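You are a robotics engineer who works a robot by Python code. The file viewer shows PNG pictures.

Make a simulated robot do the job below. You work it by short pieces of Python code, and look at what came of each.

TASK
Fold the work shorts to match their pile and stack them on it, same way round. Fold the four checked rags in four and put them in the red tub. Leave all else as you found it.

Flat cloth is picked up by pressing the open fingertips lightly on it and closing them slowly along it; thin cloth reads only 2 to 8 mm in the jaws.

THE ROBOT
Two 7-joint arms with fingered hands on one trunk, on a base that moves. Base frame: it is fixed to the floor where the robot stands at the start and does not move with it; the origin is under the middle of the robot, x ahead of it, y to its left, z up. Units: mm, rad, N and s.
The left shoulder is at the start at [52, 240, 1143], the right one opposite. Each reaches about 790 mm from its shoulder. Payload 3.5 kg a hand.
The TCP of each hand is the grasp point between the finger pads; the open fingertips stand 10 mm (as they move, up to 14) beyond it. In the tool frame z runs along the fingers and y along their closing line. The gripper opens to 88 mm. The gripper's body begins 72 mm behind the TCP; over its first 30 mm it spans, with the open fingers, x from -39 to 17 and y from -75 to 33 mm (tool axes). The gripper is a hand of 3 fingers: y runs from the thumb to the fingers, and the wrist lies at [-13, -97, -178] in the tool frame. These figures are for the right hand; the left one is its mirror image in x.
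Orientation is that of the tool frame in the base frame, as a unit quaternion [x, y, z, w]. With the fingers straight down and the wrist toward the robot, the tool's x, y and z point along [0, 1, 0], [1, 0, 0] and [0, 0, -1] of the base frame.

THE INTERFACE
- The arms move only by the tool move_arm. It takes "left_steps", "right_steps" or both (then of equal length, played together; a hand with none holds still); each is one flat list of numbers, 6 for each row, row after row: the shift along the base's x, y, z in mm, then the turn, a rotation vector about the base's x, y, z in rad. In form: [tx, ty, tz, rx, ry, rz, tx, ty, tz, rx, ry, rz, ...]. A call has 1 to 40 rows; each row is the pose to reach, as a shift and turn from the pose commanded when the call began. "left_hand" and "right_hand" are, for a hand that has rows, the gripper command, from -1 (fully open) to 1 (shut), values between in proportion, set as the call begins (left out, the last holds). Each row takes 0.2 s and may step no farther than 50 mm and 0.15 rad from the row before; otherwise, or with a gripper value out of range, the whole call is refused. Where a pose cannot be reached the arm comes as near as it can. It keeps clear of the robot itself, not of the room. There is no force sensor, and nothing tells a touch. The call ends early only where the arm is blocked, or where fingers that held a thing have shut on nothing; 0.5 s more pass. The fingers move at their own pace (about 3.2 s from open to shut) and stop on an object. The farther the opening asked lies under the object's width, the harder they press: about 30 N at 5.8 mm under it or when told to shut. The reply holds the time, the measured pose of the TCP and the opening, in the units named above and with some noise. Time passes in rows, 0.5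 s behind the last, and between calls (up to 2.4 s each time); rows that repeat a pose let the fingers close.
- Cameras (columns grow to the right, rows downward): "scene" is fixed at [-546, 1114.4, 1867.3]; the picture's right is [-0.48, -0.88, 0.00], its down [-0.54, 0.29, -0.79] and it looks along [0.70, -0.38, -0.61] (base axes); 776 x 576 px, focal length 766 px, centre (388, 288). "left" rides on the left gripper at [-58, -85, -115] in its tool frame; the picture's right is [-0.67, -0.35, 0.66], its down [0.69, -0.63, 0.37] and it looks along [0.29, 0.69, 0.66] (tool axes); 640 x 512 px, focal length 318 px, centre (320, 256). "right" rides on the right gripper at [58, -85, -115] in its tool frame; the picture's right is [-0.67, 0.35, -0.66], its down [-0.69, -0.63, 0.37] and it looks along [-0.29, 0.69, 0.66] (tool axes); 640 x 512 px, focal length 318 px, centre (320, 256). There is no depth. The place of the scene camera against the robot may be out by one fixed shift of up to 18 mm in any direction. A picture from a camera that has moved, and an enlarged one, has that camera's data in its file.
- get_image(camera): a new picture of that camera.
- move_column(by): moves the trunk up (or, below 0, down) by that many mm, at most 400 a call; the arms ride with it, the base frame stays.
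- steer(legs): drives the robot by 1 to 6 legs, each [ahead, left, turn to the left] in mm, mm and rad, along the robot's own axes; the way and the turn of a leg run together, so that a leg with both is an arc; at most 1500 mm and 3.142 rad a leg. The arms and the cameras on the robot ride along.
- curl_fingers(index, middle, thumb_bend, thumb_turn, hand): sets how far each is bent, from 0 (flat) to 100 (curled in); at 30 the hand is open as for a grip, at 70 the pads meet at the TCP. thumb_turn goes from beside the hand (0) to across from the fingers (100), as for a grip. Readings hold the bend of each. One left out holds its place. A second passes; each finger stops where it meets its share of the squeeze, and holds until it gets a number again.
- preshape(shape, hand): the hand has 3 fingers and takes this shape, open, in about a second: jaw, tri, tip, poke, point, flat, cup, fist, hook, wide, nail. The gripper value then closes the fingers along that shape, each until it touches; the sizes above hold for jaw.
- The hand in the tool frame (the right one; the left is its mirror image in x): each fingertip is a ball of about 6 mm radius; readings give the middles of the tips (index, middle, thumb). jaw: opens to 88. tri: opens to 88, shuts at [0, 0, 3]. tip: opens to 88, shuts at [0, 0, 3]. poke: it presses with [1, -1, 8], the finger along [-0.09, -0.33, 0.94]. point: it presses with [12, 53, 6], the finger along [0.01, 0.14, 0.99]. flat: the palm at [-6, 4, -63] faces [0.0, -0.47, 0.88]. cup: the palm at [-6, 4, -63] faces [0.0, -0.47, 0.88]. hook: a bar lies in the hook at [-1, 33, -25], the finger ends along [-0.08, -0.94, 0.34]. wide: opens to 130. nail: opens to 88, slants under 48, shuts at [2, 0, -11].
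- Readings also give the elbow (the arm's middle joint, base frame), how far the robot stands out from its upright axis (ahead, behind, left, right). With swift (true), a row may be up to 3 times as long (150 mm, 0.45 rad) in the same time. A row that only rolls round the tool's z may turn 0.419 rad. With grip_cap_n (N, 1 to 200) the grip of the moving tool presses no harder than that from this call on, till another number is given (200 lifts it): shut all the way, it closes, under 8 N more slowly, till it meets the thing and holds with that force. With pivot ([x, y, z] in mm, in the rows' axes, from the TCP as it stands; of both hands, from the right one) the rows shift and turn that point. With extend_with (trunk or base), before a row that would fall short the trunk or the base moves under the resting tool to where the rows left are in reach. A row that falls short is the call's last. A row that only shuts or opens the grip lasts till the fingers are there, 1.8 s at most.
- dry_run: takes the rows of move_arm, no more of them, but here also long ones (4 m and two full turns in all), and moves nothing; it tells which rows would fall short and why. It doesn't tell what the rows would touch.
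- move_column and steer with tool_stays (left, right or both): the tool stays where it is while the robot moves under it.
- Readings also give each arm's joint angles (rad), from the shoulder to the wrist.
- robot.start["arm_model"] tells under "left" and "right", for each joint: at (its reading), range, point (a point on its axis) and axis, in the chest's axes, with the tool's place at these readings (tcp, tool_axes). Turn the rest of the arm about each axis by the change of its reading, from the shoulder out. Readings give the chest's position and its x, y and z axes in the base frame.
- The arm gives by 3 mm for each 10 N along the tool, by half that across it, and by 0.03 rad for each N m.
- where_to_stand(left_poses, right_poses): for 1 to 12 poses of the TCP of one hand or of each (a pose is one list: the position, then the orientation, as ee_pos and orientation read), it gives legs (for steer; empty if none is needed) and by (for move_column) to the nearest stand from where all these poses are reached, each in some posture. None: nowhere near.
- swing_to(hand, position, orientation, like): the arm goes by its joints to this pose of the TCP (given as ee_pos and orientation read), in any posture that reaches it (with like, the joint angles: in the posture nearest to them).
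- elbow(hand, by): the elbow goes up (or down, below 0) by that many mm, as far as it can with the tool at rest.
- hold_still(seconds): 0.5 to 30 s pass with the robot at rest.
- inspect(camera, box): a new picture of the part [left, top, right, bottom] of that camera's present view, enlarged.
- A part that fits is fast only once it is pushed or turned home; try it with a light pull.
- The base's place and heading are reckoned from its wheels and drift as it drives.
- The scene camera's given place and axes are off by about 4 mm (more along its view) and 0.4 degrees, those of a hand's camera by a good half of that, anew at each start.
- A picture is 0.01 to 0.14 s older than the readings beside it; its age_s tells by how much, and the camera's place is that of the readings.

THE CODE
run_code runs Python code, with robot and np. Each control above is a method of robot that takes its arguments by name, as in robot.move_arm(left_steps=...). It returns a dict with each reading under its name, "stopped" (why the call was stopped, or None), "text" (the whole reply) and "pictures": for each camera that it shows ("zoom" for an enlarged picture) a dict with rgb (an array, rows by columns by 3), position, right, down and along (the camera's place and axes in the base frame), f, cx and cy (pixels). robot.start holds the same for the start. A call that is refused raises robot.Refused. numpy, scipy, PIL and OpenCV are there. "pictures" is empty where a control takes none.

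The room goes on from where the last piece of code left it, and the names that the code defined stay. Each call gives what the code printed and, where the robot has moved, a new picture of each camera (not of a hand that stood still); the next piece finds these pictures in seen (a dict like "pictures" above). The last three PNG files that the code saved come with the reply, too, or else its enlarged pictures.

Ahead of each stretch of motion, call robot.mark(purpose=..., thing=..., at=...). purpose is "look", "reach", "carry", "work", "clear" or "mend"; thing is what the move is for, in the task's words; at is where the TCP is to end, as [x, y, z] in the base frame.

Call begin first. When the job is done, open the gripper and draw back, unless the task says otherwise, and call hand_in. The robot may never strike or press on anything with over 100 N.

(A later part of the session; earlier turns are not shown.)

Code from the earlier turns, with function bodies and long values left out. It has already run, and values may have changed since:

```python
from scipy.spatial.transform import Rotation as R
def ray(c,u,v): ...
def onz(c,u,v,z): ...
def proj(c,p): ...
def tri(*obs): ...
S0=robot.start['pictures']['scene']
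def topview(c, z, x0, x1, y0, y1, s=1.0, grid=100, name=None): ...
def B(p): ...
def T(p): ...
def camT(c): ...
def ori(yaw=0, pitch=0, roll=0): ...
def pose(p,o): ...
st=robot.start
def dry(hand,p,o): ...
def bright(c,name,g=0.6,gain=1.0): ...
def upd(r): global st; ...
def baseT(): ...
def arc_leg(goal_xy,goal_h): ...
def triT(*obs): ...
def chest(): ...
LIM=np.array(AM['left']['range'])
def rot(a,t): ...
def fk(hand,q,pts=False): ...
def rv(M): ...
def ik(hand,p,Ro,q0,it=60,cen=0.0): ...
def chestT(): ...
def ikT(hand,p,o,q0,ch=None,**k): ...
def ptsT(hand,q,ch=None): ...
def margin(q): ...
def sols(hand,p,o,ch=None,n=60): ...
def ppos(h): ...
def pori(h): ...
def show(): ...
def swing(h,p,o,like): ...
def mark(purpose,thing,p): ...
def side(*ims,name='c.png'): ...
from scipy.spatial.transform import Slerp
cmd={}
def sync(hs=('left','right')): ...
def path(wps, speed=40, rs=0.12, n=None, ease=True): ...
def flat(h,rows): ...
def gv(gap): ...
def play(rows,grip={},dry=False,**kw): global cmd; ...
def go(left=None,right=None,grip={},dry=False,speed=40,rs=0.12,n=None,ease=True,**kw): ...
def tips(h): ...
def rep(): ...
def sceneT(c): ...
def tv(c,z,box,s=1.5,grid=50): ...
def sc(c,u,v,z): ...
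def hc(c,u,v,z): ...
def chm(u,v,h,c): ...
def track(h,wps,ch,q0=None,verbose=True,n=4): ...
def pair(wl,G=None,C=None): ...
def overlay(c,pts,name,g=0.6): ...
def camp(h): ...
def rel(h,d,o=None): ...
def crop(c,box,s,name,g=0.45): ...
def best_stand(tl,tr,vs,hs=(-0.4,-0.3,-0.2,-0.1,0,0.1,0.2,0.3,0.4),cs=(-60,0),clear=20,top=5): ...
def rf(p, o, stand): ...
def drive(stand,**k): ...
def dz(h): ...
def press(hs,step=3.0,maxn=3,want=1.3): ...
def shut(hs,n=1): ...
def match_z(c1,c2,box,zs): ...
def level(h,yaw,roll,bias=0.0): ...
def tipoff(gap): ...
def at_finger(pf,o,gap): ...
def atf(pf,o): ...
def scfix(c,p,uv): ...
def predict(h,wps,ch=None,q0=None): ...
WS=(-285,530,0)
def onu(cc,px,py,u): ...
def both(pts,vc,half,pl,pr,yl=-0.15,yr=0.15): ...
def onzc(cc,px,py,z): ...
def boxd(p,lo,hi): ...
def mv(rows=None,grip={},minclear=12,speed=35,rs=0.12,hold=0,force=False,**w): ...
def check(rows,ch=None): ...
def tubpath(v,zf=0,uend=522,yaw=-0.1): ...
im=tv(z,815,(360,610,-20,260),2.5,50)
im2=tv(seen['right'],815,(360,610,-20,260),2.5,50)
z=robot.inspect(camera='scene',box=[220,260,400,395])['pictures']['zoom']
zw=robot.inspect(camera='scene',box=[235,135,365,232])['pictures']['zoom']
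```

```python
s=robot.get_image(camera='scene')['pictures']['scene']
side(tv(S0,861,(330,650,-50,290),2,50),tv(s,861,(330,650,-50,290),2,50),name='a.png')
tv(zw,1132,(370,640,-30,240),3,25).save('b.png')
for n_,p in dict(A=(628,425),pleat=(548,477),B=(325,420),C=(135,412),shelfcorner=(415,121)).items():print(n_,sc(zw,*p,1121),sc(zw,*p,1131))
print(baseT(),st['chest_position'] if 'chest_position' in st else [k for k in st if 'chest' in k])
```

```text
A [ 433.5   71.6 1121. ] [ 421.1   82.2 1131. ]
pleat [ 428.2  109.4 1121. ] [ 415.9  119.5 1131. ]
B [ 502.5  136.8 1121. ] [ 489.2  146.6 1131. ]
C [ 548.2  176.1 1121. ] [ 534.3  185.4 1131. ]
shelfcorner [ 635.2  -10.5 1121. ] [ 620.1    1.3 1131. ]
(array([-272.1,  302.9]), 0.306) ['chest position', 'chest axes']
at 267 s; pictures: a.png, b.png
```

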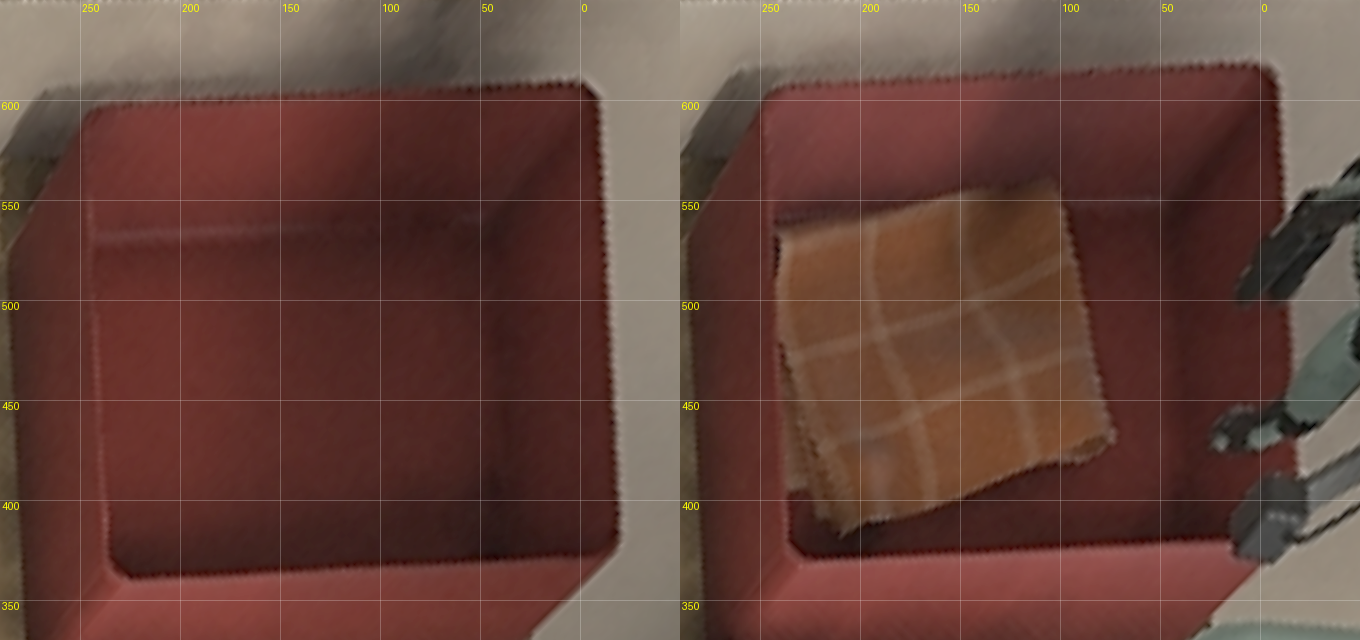

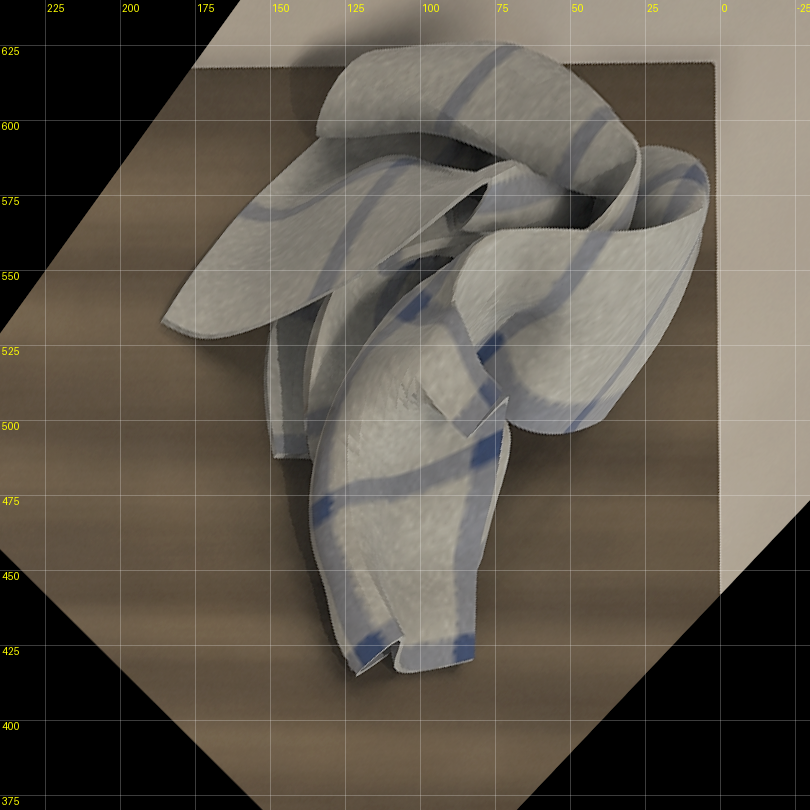

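```python
mark('reach','white checked rag',[450,88,1130])
ok=mv(right=[([305,115,1080],ori(0,0.35)),([320,100,1155],ori(0,0.25)),([385,90,1180],ori(0,0.15))],grip={'right':gv(40)},speed=38)
rep()
h1=robot.get_image(camera='right')['pictures']['right']
```

```text
[(29, 'right', 'knuckle', 'shelf', 0)] every row is in reach
right  {'right': (array([ 1.74,  1.49, -0.59,  1.57,  2.  , -2.2 ,  1.45]), array([ 128.,  -77., 1140.]))}
left cmd z 904.7 dev [-0.6 -0.3  0.5] gap 28.5 [57.0, 57.0, 57.0, 100.0] tips z [904.1 904.5 900.8] rot [0. 0. 0.]
right cmd z 1180.0 dev [-0.6 -0.7  0.9] gap 38.7 [52.0, 52.0, 53.0, 100.0] tips z [1181.7 1182.1 1173.9] rot [ 1. -2.  0.]
at 269 s; pictures: scene, right
```

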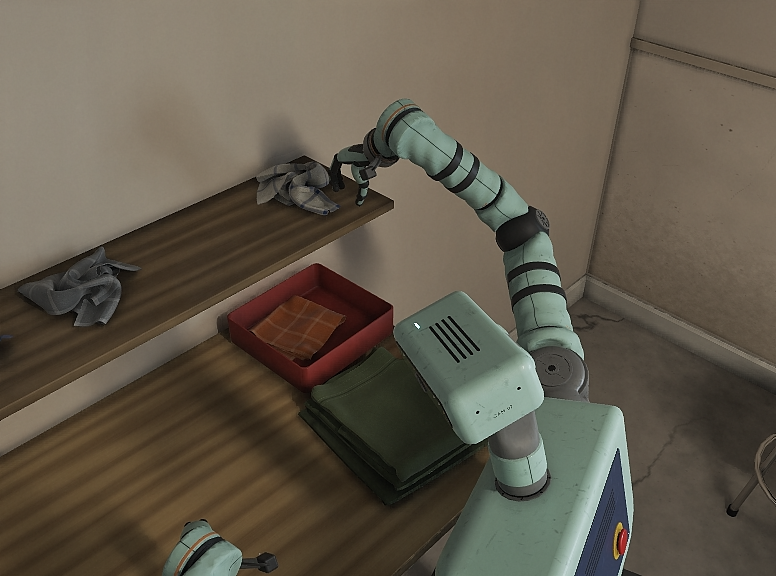

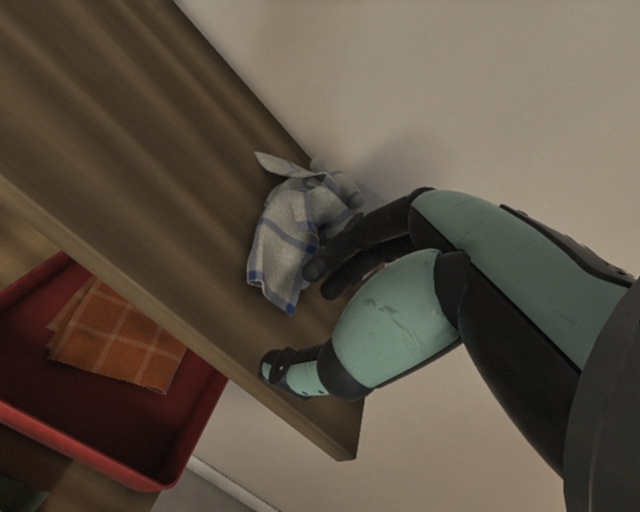

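```python
z1=robot.inspect(camera='right',box=[205,140,405,330])['pictures']['zoom'];bright(z1,'a.png',0.65)
tv(z1,1128,(370,640,-30,240),3,25).save('b.png')
print(z1['rgb'].shape)
```

```text
(512, 640, 3)
at 269 s; pictures: a.png, b.png
```

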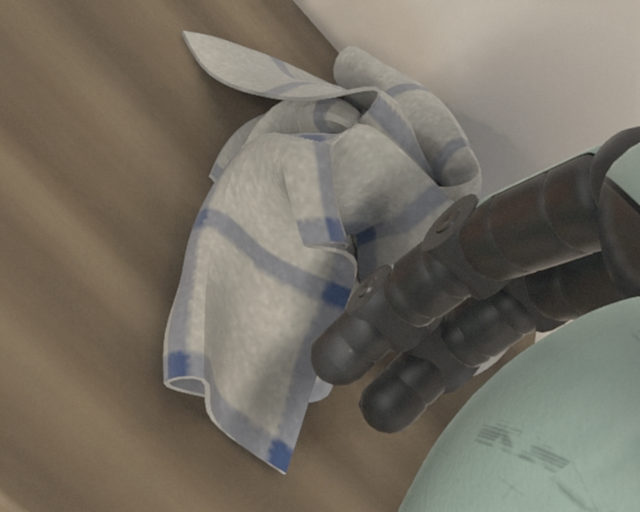

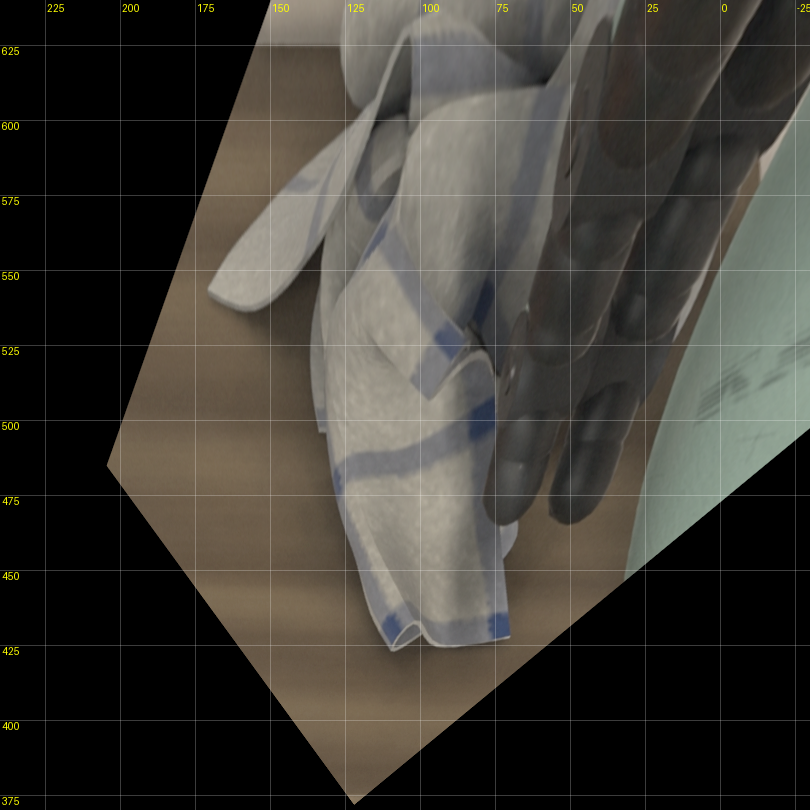

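```python
print(LIM.round(2))
o=ori(0,0.01)
ok=mv(right=[([445,85,1165],ori(0,0.04)),([460,84,1145],o),([460,84,1131],o)],grip={'right':gv(35)},speed=22)
rep();print(st['right_joint angles'])
```

```text
[[-1.15  2.97]
 [-0.4   2.57]
 [-2.57  2.57]
 [ 0.03  2.51]
 [-2.86  2.86]
 [-2.86  2.86]
 [-3.    3.  ]]
left cmd z 904.7 dev [-1.2  0.1  0.6] gap 28.5 [57.0, 57.0, 57.0, 100.0] tips z [904.3 904.6 900.8] rot [-1. -3.  0.]
right cmd z 1131.0 dev [-1.4 -0.5  2.3] gap 35.7 [53.0, 54.0, 54.0, 100.0] tips z [1131.1 1129.6 1130.8] rot [-4. -5.  1.]
[1.745, 1.312, -0.632, 1.194, 1.847, -2.108, 1.182]
at 271 s; pictures: scene, right
```

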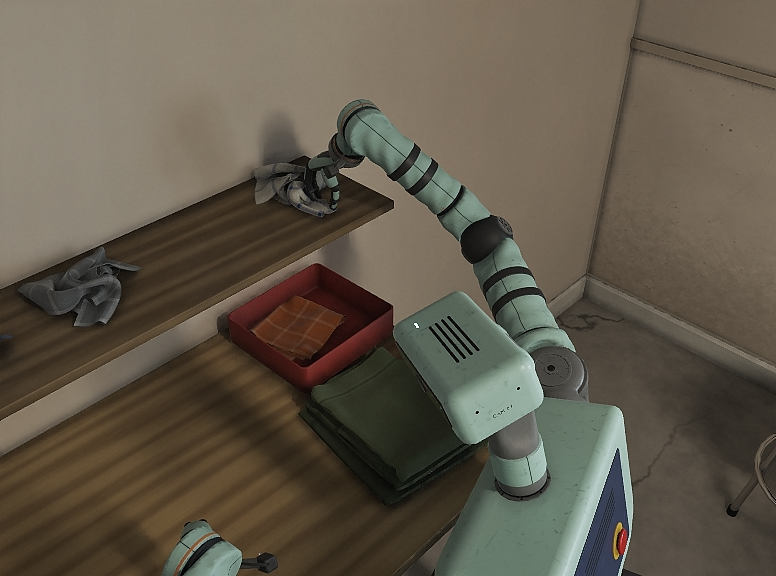

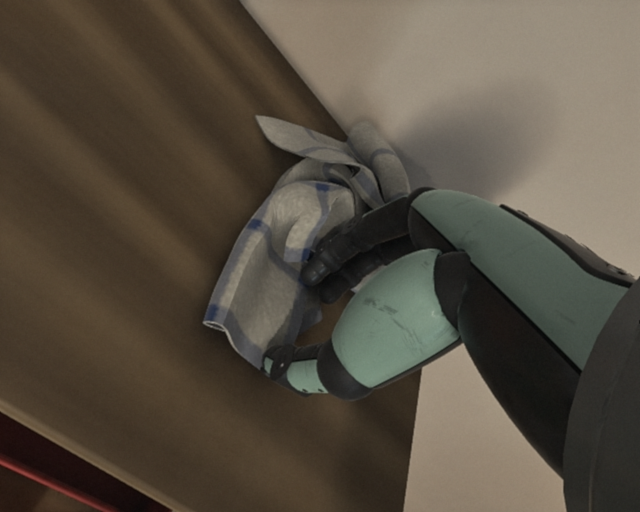

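```python
z1=robot.inspect(camera='right',box=[185,220,385,400])['pictures']['zoom'];bright(z1,'a.png',0.6)
z2=robot.inspect(camera='scene',box=[270,165,370,240])['pictures']['zoom'];bright(z2,'b.png',0.65)
print(tips('right').round(1))
```

```text
[[ 482.9   88.6 1131.1]
 [ 482.7   74.9 1129.6]
 [ 434.8   83.9 1130.8]]
at 271 s; pictures: a.png, b.png
```

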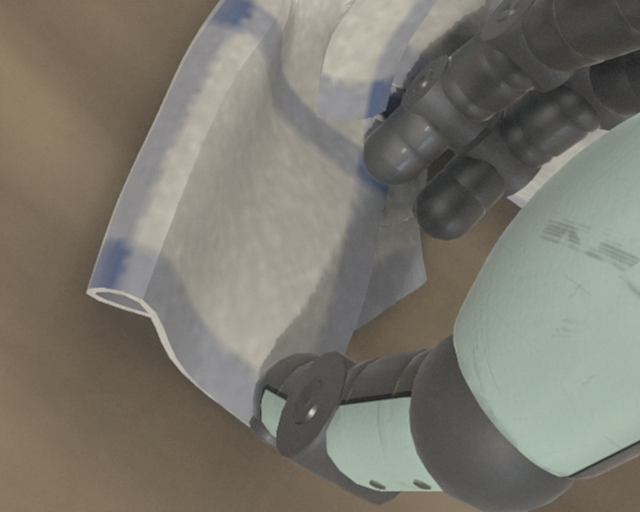

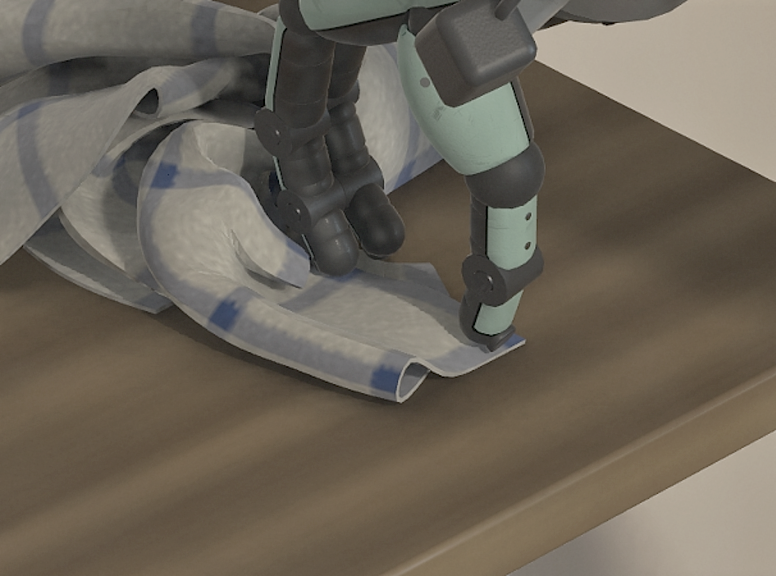

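```python
for n_,p in dict(front1=(250,425),front2=(185,370),side1=(352,335),side2=(385,200),under=(425,280),pleat=(88,291)).items():print(n_,hc(z1,*p,1123),hc(z1,*p,1128))
cc,e=scfix(z2,tips('right')[0],(334,255));print(e)
for n_,p in dict(A=(525,342),f2=(450,376),pleat=(400,401),under=(432,263)).items():print(n_,onz(cc,*p,1123).round(1),onz(cc,*p,1128).round(1))
```

```text
front1 [ 428.6   87.6 1123. ] [ 426.3   89.8 1128. ]
front2 [ 428.9  101.  1123. ] [ 426.5  102.7 1128. ]
side1 [ 452.2   78.7 1123. ] [ 448.9   81.3 1128. ]
side2 [ 479.4   85.  1123. ] [ 475.    87.4 1128. ]
under [ 471.9   69.8 1123. ] [ 467.9   72.8 1128. ]
pleat [ 428.9  119.4 1123. ] [ 426.6  120.3 1128. ]
[-1.49 -5.79  4.08]
A [ 430.2   73.9 1123. ] [ 424.    79.2 1128. ]
f2 [ 431.3   96.9 1123. ] [ 425.2  102.  1128. ]
pleat [ 431.3  112.6 1123. ] [ 425.1  117.6 1128. ]
under [ 473.7   65.6 1123. ] [ 467.2   70.9 1128. ]
at 271 s; pictures: none, as the robot has not moved
```

```python
o=ori(0.1,0.025)
ok=mv(right=[([459,85,1142],ori(0.03,0.02)),([457,94,1142],o),([457,94,1129],o)],grip={'right':gv(29)},speed=12)
rep();print(tips('right').round(1))
z1=robot.inspect(camera='right',box=[185,220,385,400])['pictures']['zoom'];bright(z1,'a.png',0.6)
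z2=robot.inspect(camera='scene',box=[270,165,370,240])['pictures']['zoom'];bright(z2,'b.png',0.65)
```

```text
STOPPED stopped in row 4 (right hand): the held thing left the tool; the commanded pose is now the measured one
['stopped in row 4 (right hand): the held thing left the tool; the commanded pose is now the measured one']
left cmd z 904.7 dev [-0.4 -0.3  0.5] gap 28.5 [57.0, 57.0, 57.0, 100.0] tips z [904.1 904.5 900.8] rot [0. 0. 0.]
right cmd z 1133.9 dev [0. 0. 0.] gap 24.9 [58.0, 58.0, 60.0, 100.0] tips z [1131.7 1130.8 1131.6] rot [0. 0. 0.]
[[ 475.   100.8 1131.7]
 [ 477.2   86.6 1130.8]
 [ 436.9   91.  1131.6]]
at 272 s; pictures: scene, right, a.png, b.png
```

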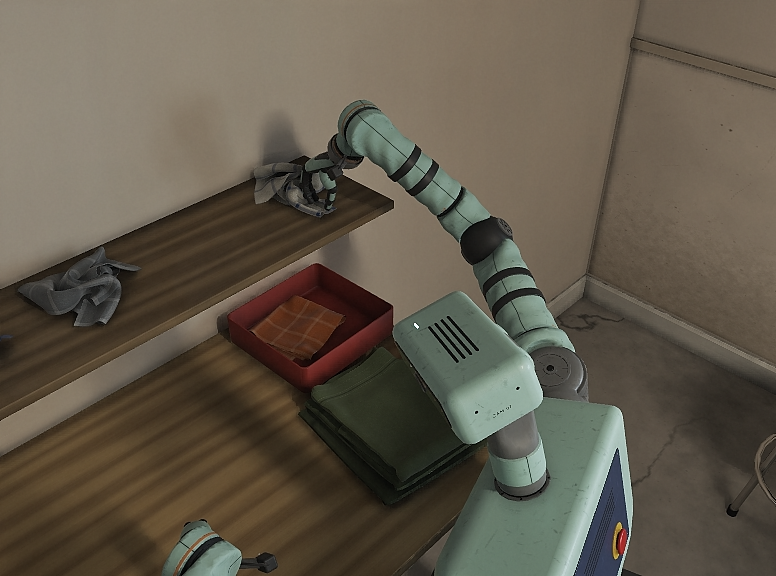

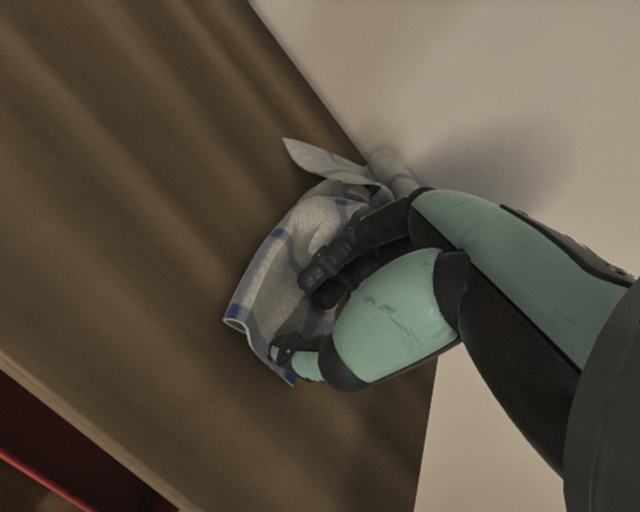

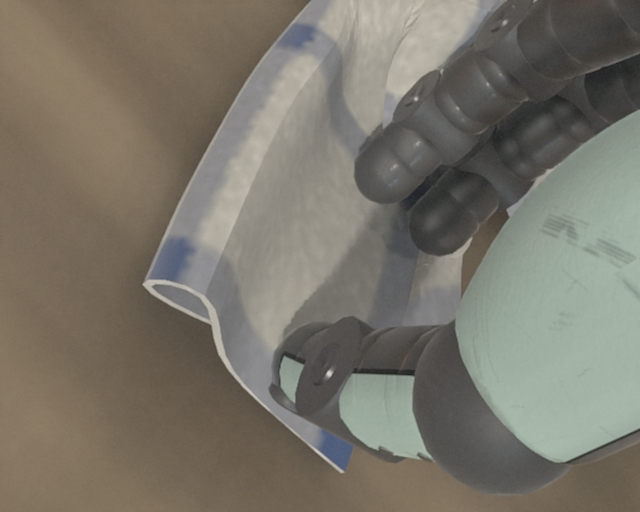

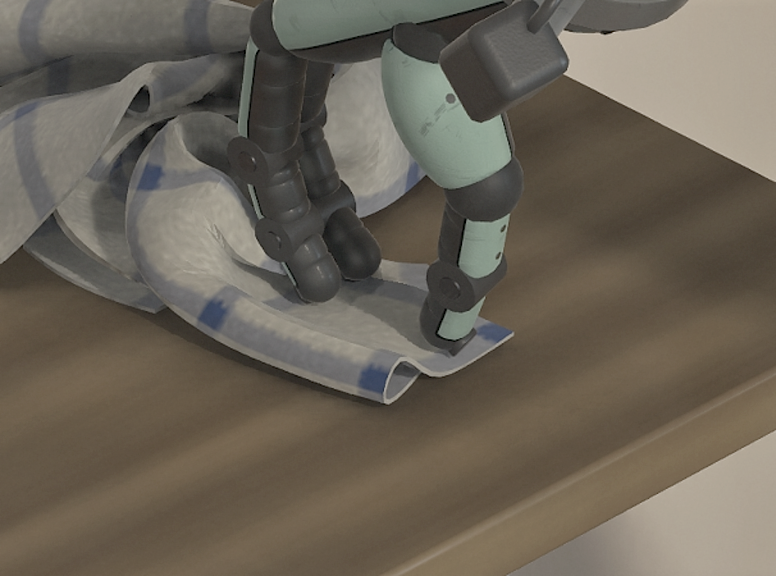

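```python
go(right=[([456.5,92.5,1128.5],ori(0.1,0.025))],n=1,ease=False)
rep();print(tips('right').round(1))
```

```text
dev right [-1.4  1.1  4.1]
left cmd z 904.7 dev [-1.4  0.3  0.4] gap 28.5 [57.0, 57.0, 57.0, 100.0] tips z [904.1 904.4 900.6] rot [-1. -3.  0.]
right cmd z 1128.5 dev [-1.4  1.1  4.1] gap 28.8 [57.0, 57.0, 57.0, 100.0] tips z [1128.5 1130.3 1129.9] rot [ 6. -4.  1.]
[[ 473.4  100.1 1128.5]
 [ 476.6   87.3 1130.3]
 [ 434.4   91.2 1129.9]]
at 273 s; pictures: scene, right
```

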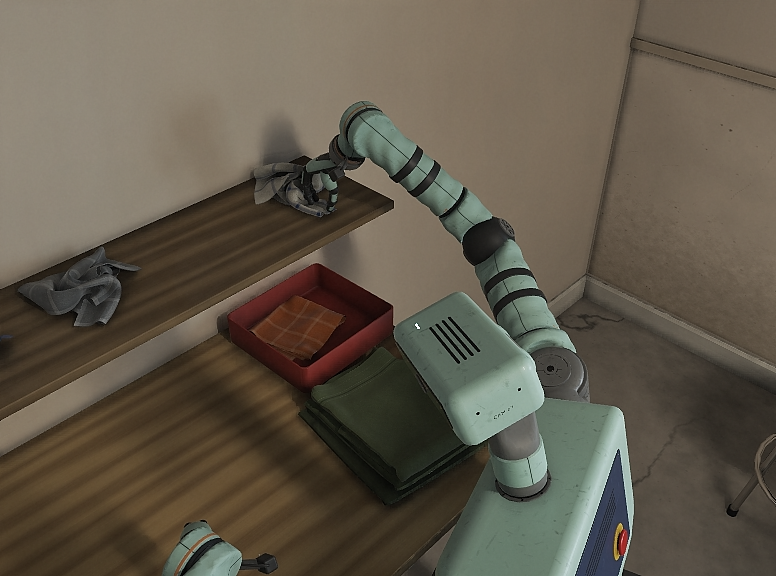

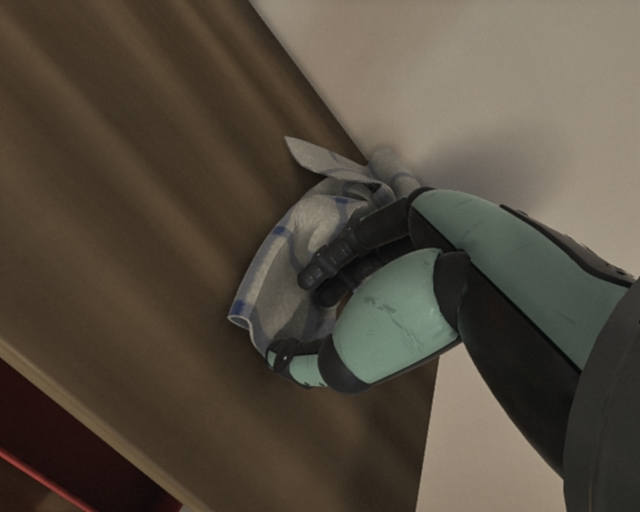

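```python
shut(['right'])
rep();print(st['right_fingertips'])
z1=robot.inspect(camera='right',box=[185,220,385,400])['pictures']['zoom'];bright(z1,'a.png',0.6)
z2=robot.inspect(camera='scene',box=[270,165,370,240])['pictures']['zoom'];bright(z2,'b.png',0.65)
```

```text
dev right [-1.2  1.2  3.9]
left cmd z 904.7 dev [-1.1  0.3  0.5] gap 28.5 [57.0, 57.0, 57.0, 100.0] tips z [904.2 904.5 900.7] rot [-1. -3.  0.]
right cmd z 1128.5 dev [-1.2  1.2  3.9] gap 0.0 [66.0, 69.0, 70.0, 100.0] tips z [1129.4 1129.2 1130.4] rot [ 2. -5.  1.]
[[4.7, 11.2, 3.3], [-7.7, 8.1, 3.4], [1.3, 0.3, 2.0]]
at 275 s; pictures: scene, right, a.png, b.png
```

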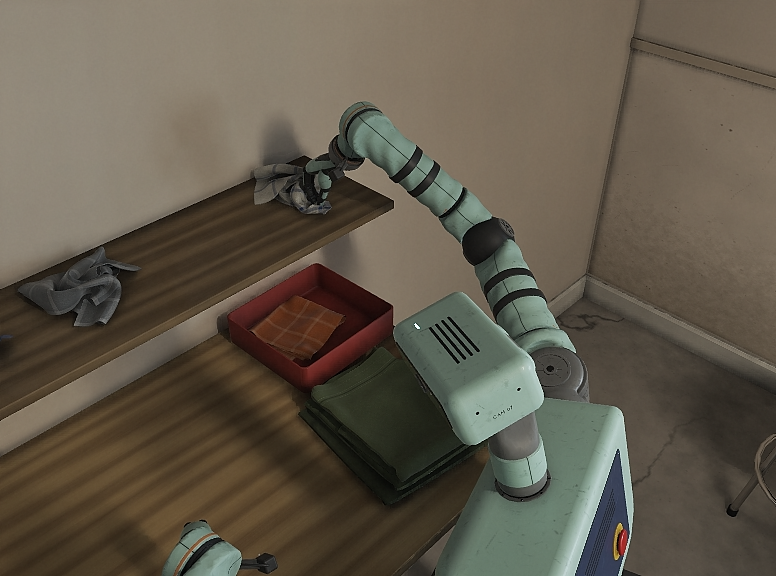

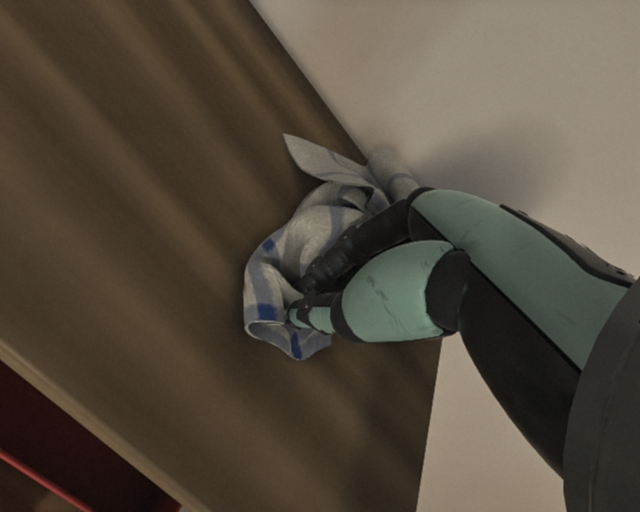

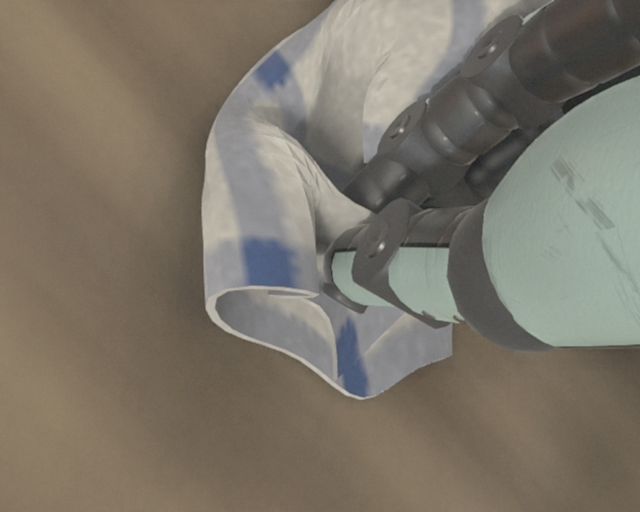

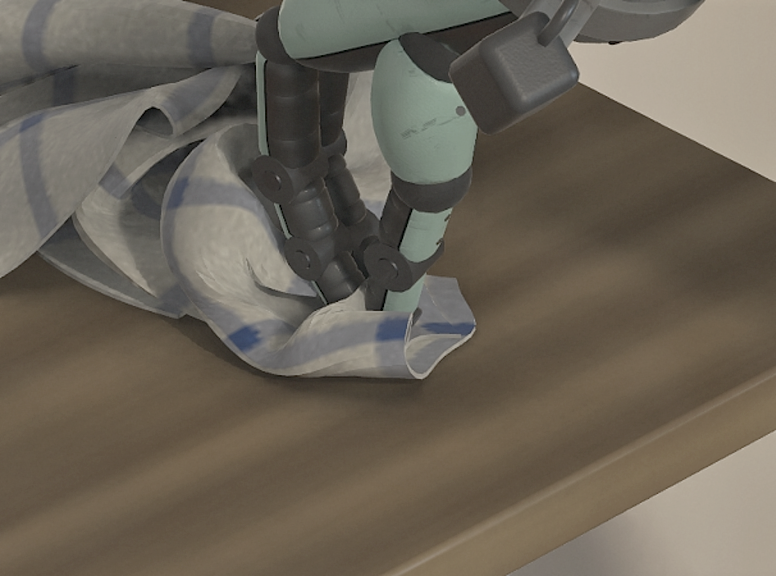

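```python
mark('carry','white checked rag',[300,200,1300])
ok=mv(right=[([452,93,1160],ori(0.1,0.05)),([410,110,1240],ori(0.1,0.2))],speed=25)
rep();print(st['right_fingertips'])
z2=robot.inspect(camera='scene',box=[235,100,405,230])['pictures']['zoom'];bright(z2,'b.png',0.65)
```

```text
left cmd z 904.7 dev [-0.4 -0.2  0.5] gap 28.5 [57.0, 57.0, 57.0, 100.0] tips z [904.1 904.5 900.8] rot [0. 0. 0.]
right cmd z 1240.0 dev [-0.5 -0.1  0.1] gap 0.0 [66.0, 69.0, 70.0, 100.0] tips z [1239.1 1238.7 1238.2] rot [-2. -2. -1.]
[[4.7, 11.2, 3.3], [-6.6, 6.8, 2.8], [1.3, 0.3, 2.0]]
at 277 s; pictures: scene, right, b.png
```

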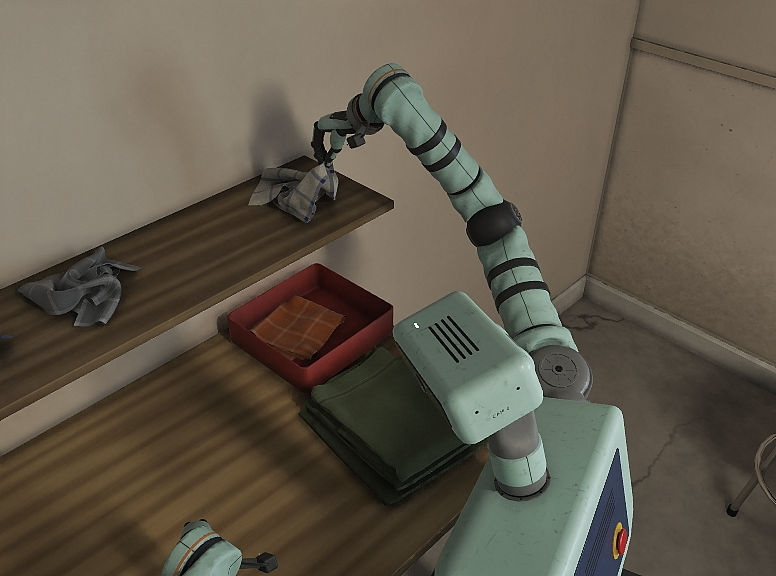

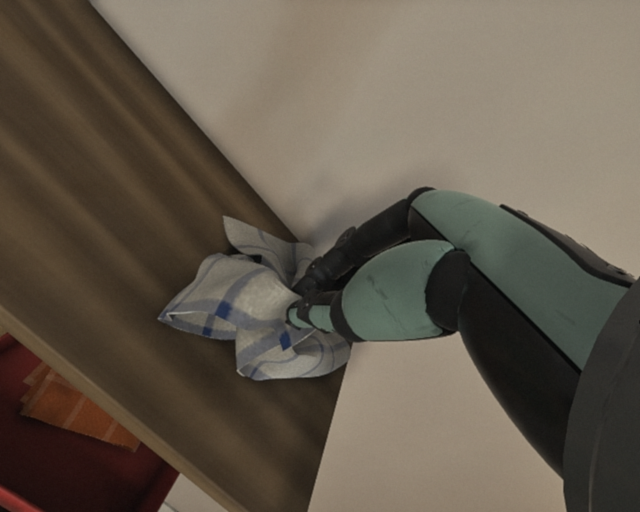

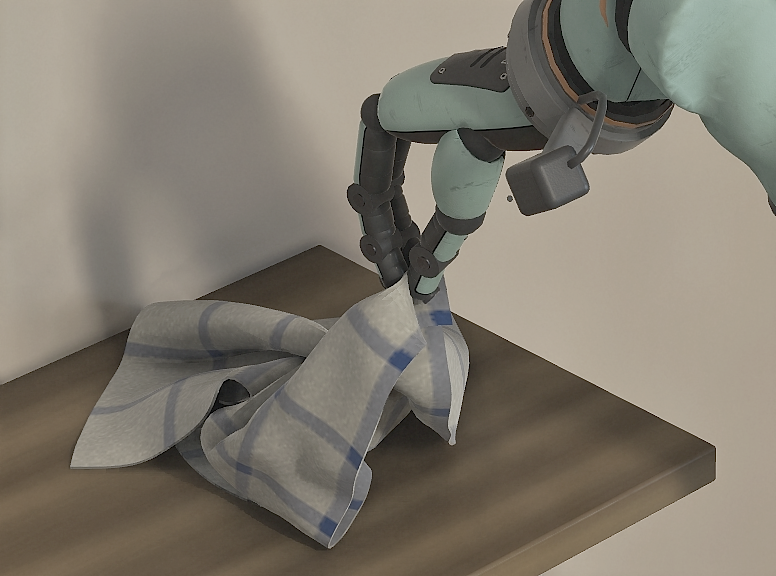

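```python
mark('carry','white checked rag',[200,450,1280])
tgt=rf([200,450,1280],ori(0.15,0.4),WS);print(tgt[0])
ok=mv(right=[([345,170,1305],ori(0.2,0.35)),([270,280,1305],ori(0.35,0.4)),tgt],speed=32)
if ok:
    r=drive(WS);print(baseT(),r.get('stopped'))
rep();print(ppos('right'),ppos('left'),st['right_fingertips'])
```

```text
[ 214.47  372.72 1280.  ]
(array([-282.8,  525.1]), -0.008) None
left cmd z 904.5 dev [0. 0. 0.] gap 28.5 [57.0, 57.0, 57.0, 100.0] tips z [903.5 903.8 900. ] rot [0. 0. 0.]
right cmd z 1279.7 dev [0. 0. 0.] gap 0.0 [66.0, 70.0, 70.0, 100.0] tips z [1280.8 1279.8 1278. ] rot [0. 0. 0.]
[ 199.85  440.72 1279.7 ] [195.49 698.83 904.5 ] [[4.9, 10.8, 3.3], [-6.6, 6.8, 2.8], [1.3, 0.3, 2.0]]
at 284 s; pictures: scene, right, left
```

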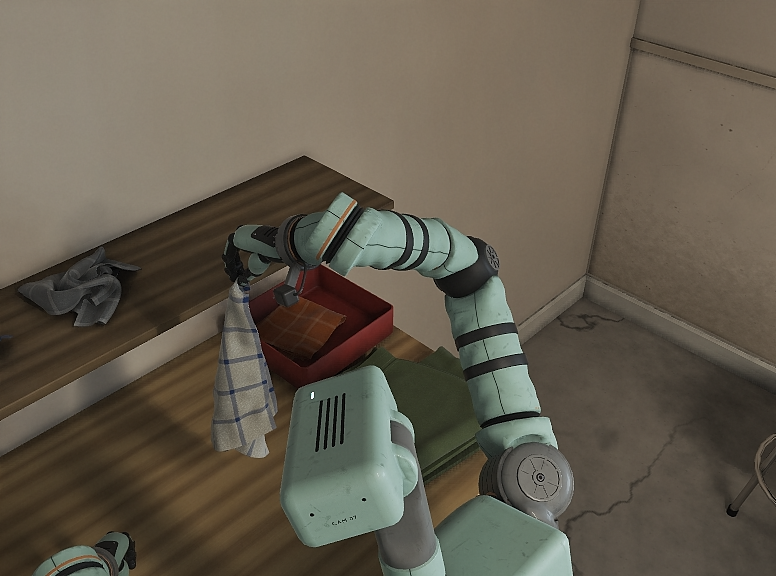

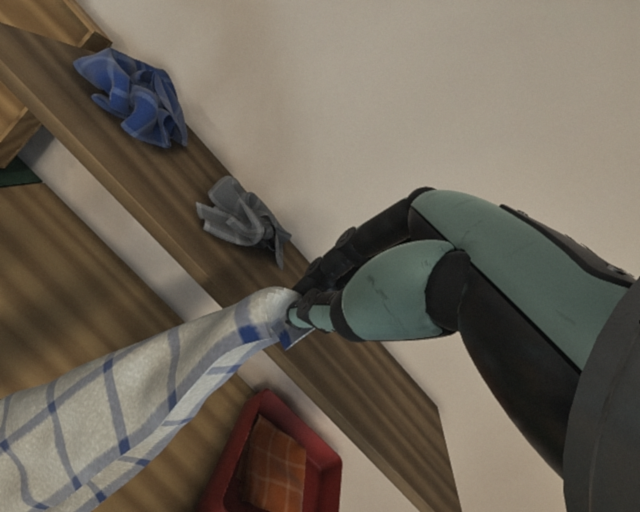

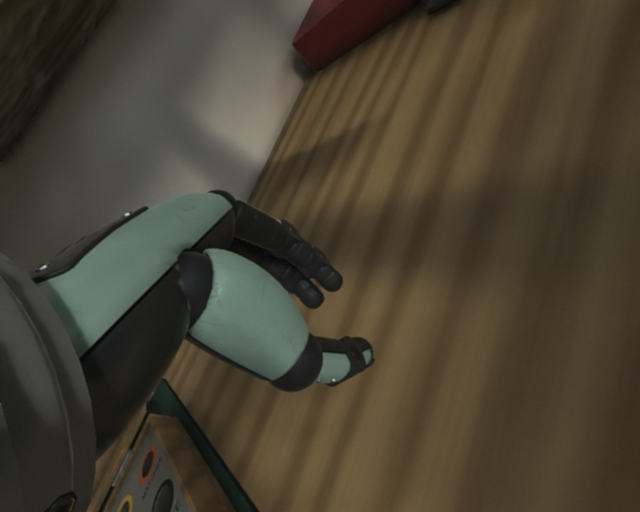

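```python
zs=robot.inspect(camera='scene',box=[120,265,390,470])['pictures']['zoom'];bright(zs,'a.png',0.7)
zs2=robot.inspect(camera='scene',box=[175,365,315,470])['pictures']['zoom'];bright(zs2,'b.png',0.7)
zr=robot.inspect(camera='right',box=[0,260,320,512])['pictures']['zoom'];bright(zr,'c.png',0.7)
```

```text
at 289 s; pictures: a.png, b.png, c.png
```

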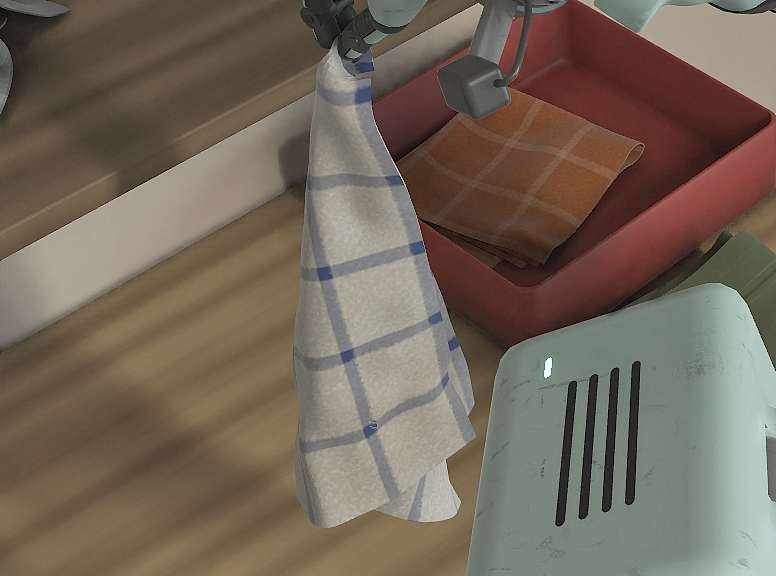

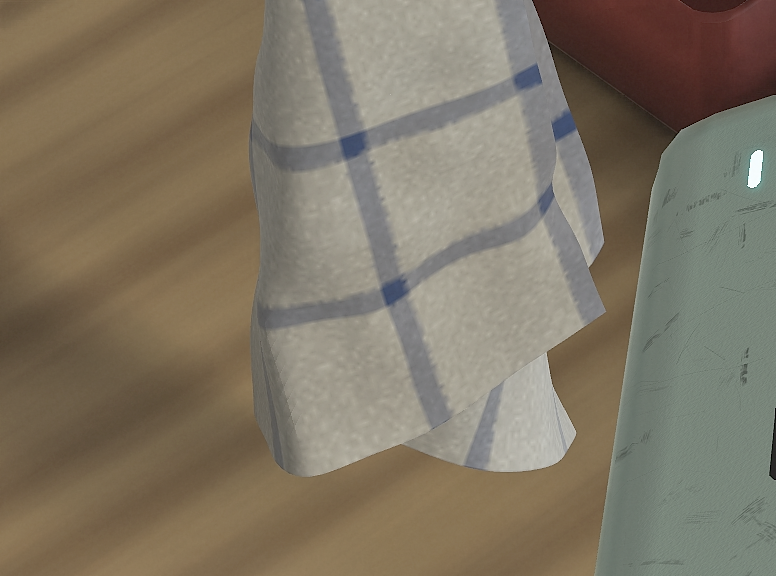

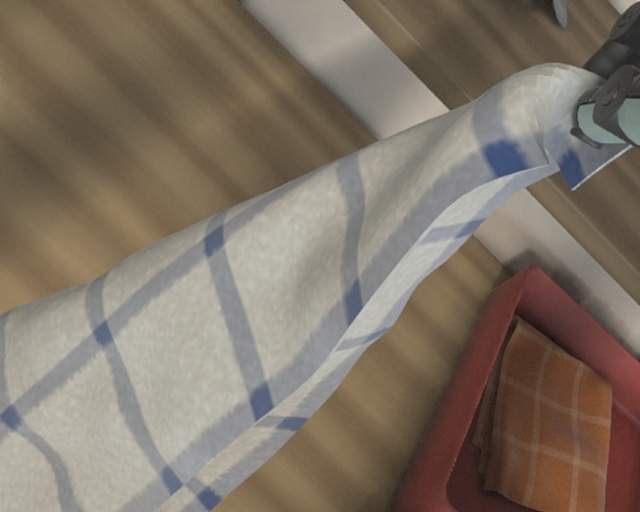

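```python
cc,e=scfix(zs,tips('right')[2],(345,52));print(e,tips('right').round(1))
cr=camT(zr)
pairs={'e1':((362,95),(503,158)),'e2':((395,181),(352,300)),'e3':((417,248),(260,403)),'e4':((435,318),(171,479)),'m3':((324,273),(214,241)),'m4':((347,356),(103,334)),'m5':((370,427),(8,417)),'f4':((453,344),(210,500))}
P={}
for k,(a,b) in pairs.items():
    P[k],er=tri((cc,*a),(cr,*b));print(k,P[k],er)
for a,b in [('e1','e2'),('e2','e3'),('e3','e4'),('m3','m4'),('m4','m5'),('e3','m3'),('e4','m4')]:print(a,b,np.linalg.norm(P[a]-P[b]).round(1))
for z in range(960,1030,10):print(z,onz(cc,475,435,z).round(1),onz(cc,447,378,z+45).round(1))
```

```text
[ 2.   -7.1   7.28] [[ 210.3  447.2 1280.8]
 [ 208.1  435.2 1279.8]
 [ 200.7  442.2 1278. ]]
e1 [ 170.6  454.7 1274.3] [2.0, 2.0]
e2 [ 154.9  454.1 1235.4] [0.2, 0.2]
e3 [ 157.7  445.9 1187.2] [0.7, 0.7]
e4 [ 158.7  441.3 1137.6] [1.6, 1.6]
m3 [ 185.8  480.2 1175. ] [0.1, 0.1]
m4 [ 178.3  480.7 1125.9] [1.2, 1.2]
m5 [ 169.6  480.3 1082.4] [2.0, 2.0]
f4 [ 182.   418.  1086.7] [2.0, 2.0]
e1 e2 42.0
e2 e3 49.0
e3 e4 49.8
m3 m4 49.7
m4 m5 44.4
e3 m3 46.0
e4 m4 45.5
960 [222.4 381.8 960. ] [ 231.6  389.5 1005. ]
970 [214.6 387.  970. ] [ 223.3  395.  1015. ]
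980 [206.8 392.2 980. ] [ 215.   400.4 1025. ]
990 [199.  397.4 990. ] [ 206.7  405.8 1035. ]
1000 [ 191.2  402.7 1000. ] [ 198.4  411.2 1045. ]
1010 [ 183.4  407.9 1010. ] [ 190.1  416.6 1055. ]
1020 [ 175.6  413.1 1020. ] [ 181.8  422.  1065. ]
at 289 s; pictures: none, as the robot has not moved
```

```python
print(st['left_joint angles'],st['right_joint angles'],st['chest position'])
print(ori(1.57,0,-1.57).as_matrix().round(2))
pR0=ppos('right');oR0=cmd['right'][1];G0=np.array([161,442,1056.])
def trk(h,wps):
    q=np.array(st[h+'_joint angles']);rows=path({h:wps},40,0.14)[h];worst=0;mm=9
    for p,o in rows:
        q,e,a=ikT(h,p,o,q,None,it=15);worst=max(worst,e+300*a);mm=min(mm,margin(q))
    return round(worst,1),round(mm,2),q.round(2),ptsT(h,q,None)[3].round()
for psi in(-0.8,-1.2,-1.57):
  for pR in([220,520,1230],[280,600,1230],[220,620,1230]):
    Rz=R.from_rotvec([0,0,psi]);G=np.array(pR)+Rz.apply(G0-pR0)
    print(psi,pR,G.round(),'R',trk('right',[(pR,Rz*oR0)]))
    for yl in(1.3,1.7):
        print('     L',yl,trk('left',[(G,ori(yl,0,-1.57))]))
```

```text
[1.511, 1.585, -1.143, 2.361, 1.513, -0.96, 0.949] [2.335, 1.019, -0.819, 1.761, 2.128, -2.26, 1.873] [-206.5, 831.4, 1046.2]
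[[-0.  0.  1.]
 [ 0.  1. -0.]
 [-1. -0. -0.]]
-0.8 [220, 520, 1230] [ 194.  549. 1006.] R (np.float64(0.1), 0.16, array([ 2.81,  0.53, -1.66,  1.32,  2.53, -2.52,  2.72]), array([  -3.,  338., 1315.]))
     L 1.3 (np.float64(109.9), 0.0, array([ 0.81, -0.04, -0.85,  2.22, -0.44, -2.24,  3.  ]), array([-25., 697., 783.]))
     L 1.7 (np.float64(118.0), 0.0, array([ 0.73, -0.38, -0.72,  1.88, -0.97, -2.16,  3.  ]), array([-74., 611., 797.]))
-0.8 [280, 600, 1230] [ 254.  629. 1006.] R (np.float64(0.1), 0.32, array([ 2.65,  0.06, -1.44,  0.5 ,  2.1 , -2.48,  2.31]), array([  12.,  463., 1238.]))
     L 1.3 (np.float64(49.1), 0.0, array([ 0.82,  0.23, -0.63,  2.29, -0.21, -2.11,  3.  ]), array([  2., 780., 792.]))
     L 1.7 (np.float64(71.6), 0.0, array([ 0.84, -0.1 , -0.57,  1.99, -0.67, -2.17,  3.  ]), array([-17., 684., 792.]))
-0.8 [220, 620, 1230] [ 194.  649. 1006.] R (np.float64(0.1), 0.17, array([ 2.8 ,  0.13, -1.62,  0.76,  2.52, -2.58,  2.6 ]), array([ -15.,  452., 1273.]))
     L 1.3 (np.float64(151.1), 0.0, array([ 0.73,  0.25, -0.72,  2.51, -0.22, -2.27,  3.  ]), array([-23., 792., 778.]))
     L 1.7 (np.float64(150.7), 0.0, array([ 0.75, -0.04, -0.7 ,  2.22, -0.63, -2.35,  3.  ]), array([-35., 706., 776.]))
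-1.2 [220, 520, 1230] [ 207.  557. 1006.] R (np.float64(81.6), 0.0, array([ 2.97,  0.21, -2.19,  0.91,  2.86, -2.59,  2.78]), array([ -42.,  429., 1306.]))
     L 1.3 (np.float64(94.9), 0.0, array([ 0.82, -0.01, -0.81,  2.21, -0.41, -2.21,  3.  ]), array([-18., 707., 785.]))
     L 1.7 (np.float64(106.3), 0.0, array([ 0.76, -0.35, -0.69,  1.88, -0.94, -2.15,  3.  ]), array([-64., 617., 797.]))
-1.2 [280, 600, 1230] [ 267.  637. 1006.] R (np.float64(138.0), 0.0, array([ 2.57, -0.05, -0.79,  0.34,  1.46, -2.86,  2.61]), array([   8.,  481., 1222.]))
     L 1.3 (np.float64(30.7), 0.0, array([ 0.83,  0.26, -0.6 ,  2.27, -0.18, -2.07,  3.  ]), array([  5., 789., 796.]))
     L 1.7 (np.float64(57.5), 0.0, array([ 0.85, -0.08, -0.53,  1.98, -0.65, -2.14,  3.  ]), array([-10., 690., 794.]))
-1.2 [220, 620, 1230] [ 207.  657. 1006.] R (np.float64(114.6), 0.0, array([ 2.79, -0.26, -1.83,  0.03,  2.86, -2.86,  2.91]), array([ -46.,  535., 1200.]))
     L 1.3 (np.float64(130.4), 0.0, array([ 0.74,  0.29, -0.67,  2.49, -0.18, -2.22,  3.  ]), array([-19., 802., 781.]))
     L 1.7 (np.float64(135.2), 0.0, array([ 0.77, -0.01, -0.66,  2.21, -0.6 , -2.32,  3.  ]), array([-29., 713., 778.]))
-1.57 [220, 520, 1230] [ 221.  559. 1006.] R (np.float64(315.0), 0.0, array([ 2.69, -0.07, -1.63,  0.17,  2.86, -2.86,  3.  ]), array([  -5.,  494., 1221.]))
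     L 1.3 (np.float64(76.6), 0.0, array([ 0.84,  0.01, -0.78,  2.19, -0.39, -2.18,  3.  ]), array([-12., 711., 788.]))
     L 1.7 (np.float64(91.8), 0.0, array([ 0.78, -0.35, -0.64,  1.85, -0.93, -2.12,  3.  ]), array([-57., 618., 800.]))
-1.57 [280, 600, 1230] [ 281.  639. 1006.] R (np.float64(233.1), 0.0, array([ 2.75, -0.02, -1.64,  0.43,  2.86, -2.86,  3.  ]), array([ -15.,  485., 1242.]))
     L 1.3 (np.float64(10.1), 0.0, array([ 0.84,  0.27, -0.57,  2.23, -0.17, -2.03,  3.  ]), array([ 10., 792., 800.]))
     L 1.7 (np.float64(41.5), 0.0, array([ 0.87, -0.07, -0.5 ,  1.94, -0.64, -2.11,  3.  ]), array([ -5., 691., 798.]))
-1.57 [220, 620, 1230] [ 221.  659. 1006.] R (np.float64(304.0), 0.0, array([ 2.82, -0.4 , -1.66,  0.03,  2.86, -2.86,  2.97]), array([ -74.,  560., 1174.]))
     L 1.3 (np.float64(106.7), 0.0, array([ 0.75,  0.3 , -0.64,  2.45, -0.16, -2.18,  3.  ]), array([-15., 806., 785.]))
     L 1.7 (np.float64(117.5), 0.0, array([ 0.78, -0.  , -0.62,  2.17, -0.59, -2.29,  3.  ]), array([-23., 715., 780.]))
at 289 s; pictures: none, as the robot has not moved
```

```python
import time
def trk2(h,tp,to,ch=None,n=8,q0=None,p0=None):
    q=np.array(st[h+'_joint angles'] if q0 is None else q0);p0,o0=p0 or cmd[h];S=Slerp([0,1],R.concatenate([o0,to]));w=0
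    for s in np.linspace(0,1,n+1)[1:]:
        q,e,a=ikT(h,p0*(1-s)+np.array(tp)*s,S(s),q,ch,cen=0.15,it=15);w=max(w,e+300*a)
    return round(float(w),1),round(margin(q),2),q.round(2),ptsT(h,q,ch)[3].round()
t0=time.time()
for c in(-92,60):
  ch=chm(-283,525,0,c)
  for pR in([220,400,1230],[220,520,1230],[150,460,1230],[280,460,1230]):
    out=[]
    for psi in(-0.8,-1.1,-1.4,-1.7):
        w,m,q,el=trk2('right',pR,R.from_rotvec([0,0,psi])*oR0,ch);out.append((psi,w,m))
    print(c,pR,out)
print(time.time()-t0)
```

```text
-92 [220, 400, 1230] [(-0.8, 0.0, 0.07), (-1.1, 21.2, 0.0), (-1.4, 64.8, 0.0), (-1.7, 264.1, 0.0)]
-92 [220, 520, 1230] [(-0.8, 0.0, 0.05), (-1.1, 9.7, 0.0), (-1.4, 356.6, 0.0), (-1.7, 378.4, 0.0)]
-92 [150, 460, 1230] [(-0.8, 30.4, 0.0), (-1.1, 88.9, 0.0), (-1.4, 191.4, 0.0), (-1.7, 340.7, 0.0)]
-92 [280, 460, 1230] [(-0.8, 0.0, 0.22), (-1.1, 0.0, 0.13), (-1.4, 144.8, 0.0), (-1.7, 278.9, 0.0)]
60 [220, 400, 1230] [(-0.8, 0.0, 0.24), (-1.1, 0.1, 0.14), (-1.4, 0.1, 0.09), (-1.7, 114.9, 0.0)]
60 [220, 520, 1230] [(-0.8, 0.1, 0.26), (-1.1, 0.1, 0.19), (-1.4, 46.7, 0.0), (-1.7, 186.2, 0.0)]
60 [150, 460, 1230] [(-0.8, 0.1, 0.12), (-1.1, 0.1, 0.08), (-1.4, 17.5, 0.0), (-1.7, 320.6, 0.0)]
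60 [280, 460, 1230] [(-0.8, 0.0, 0.39), (-1.1, 0.1, 0.27), (-1.4, 0.1, 0.16), (-1.7, 94.7, 0.0)]
0.3111248016357422
at 289 s; pictures: none, as the robot has not moved
```

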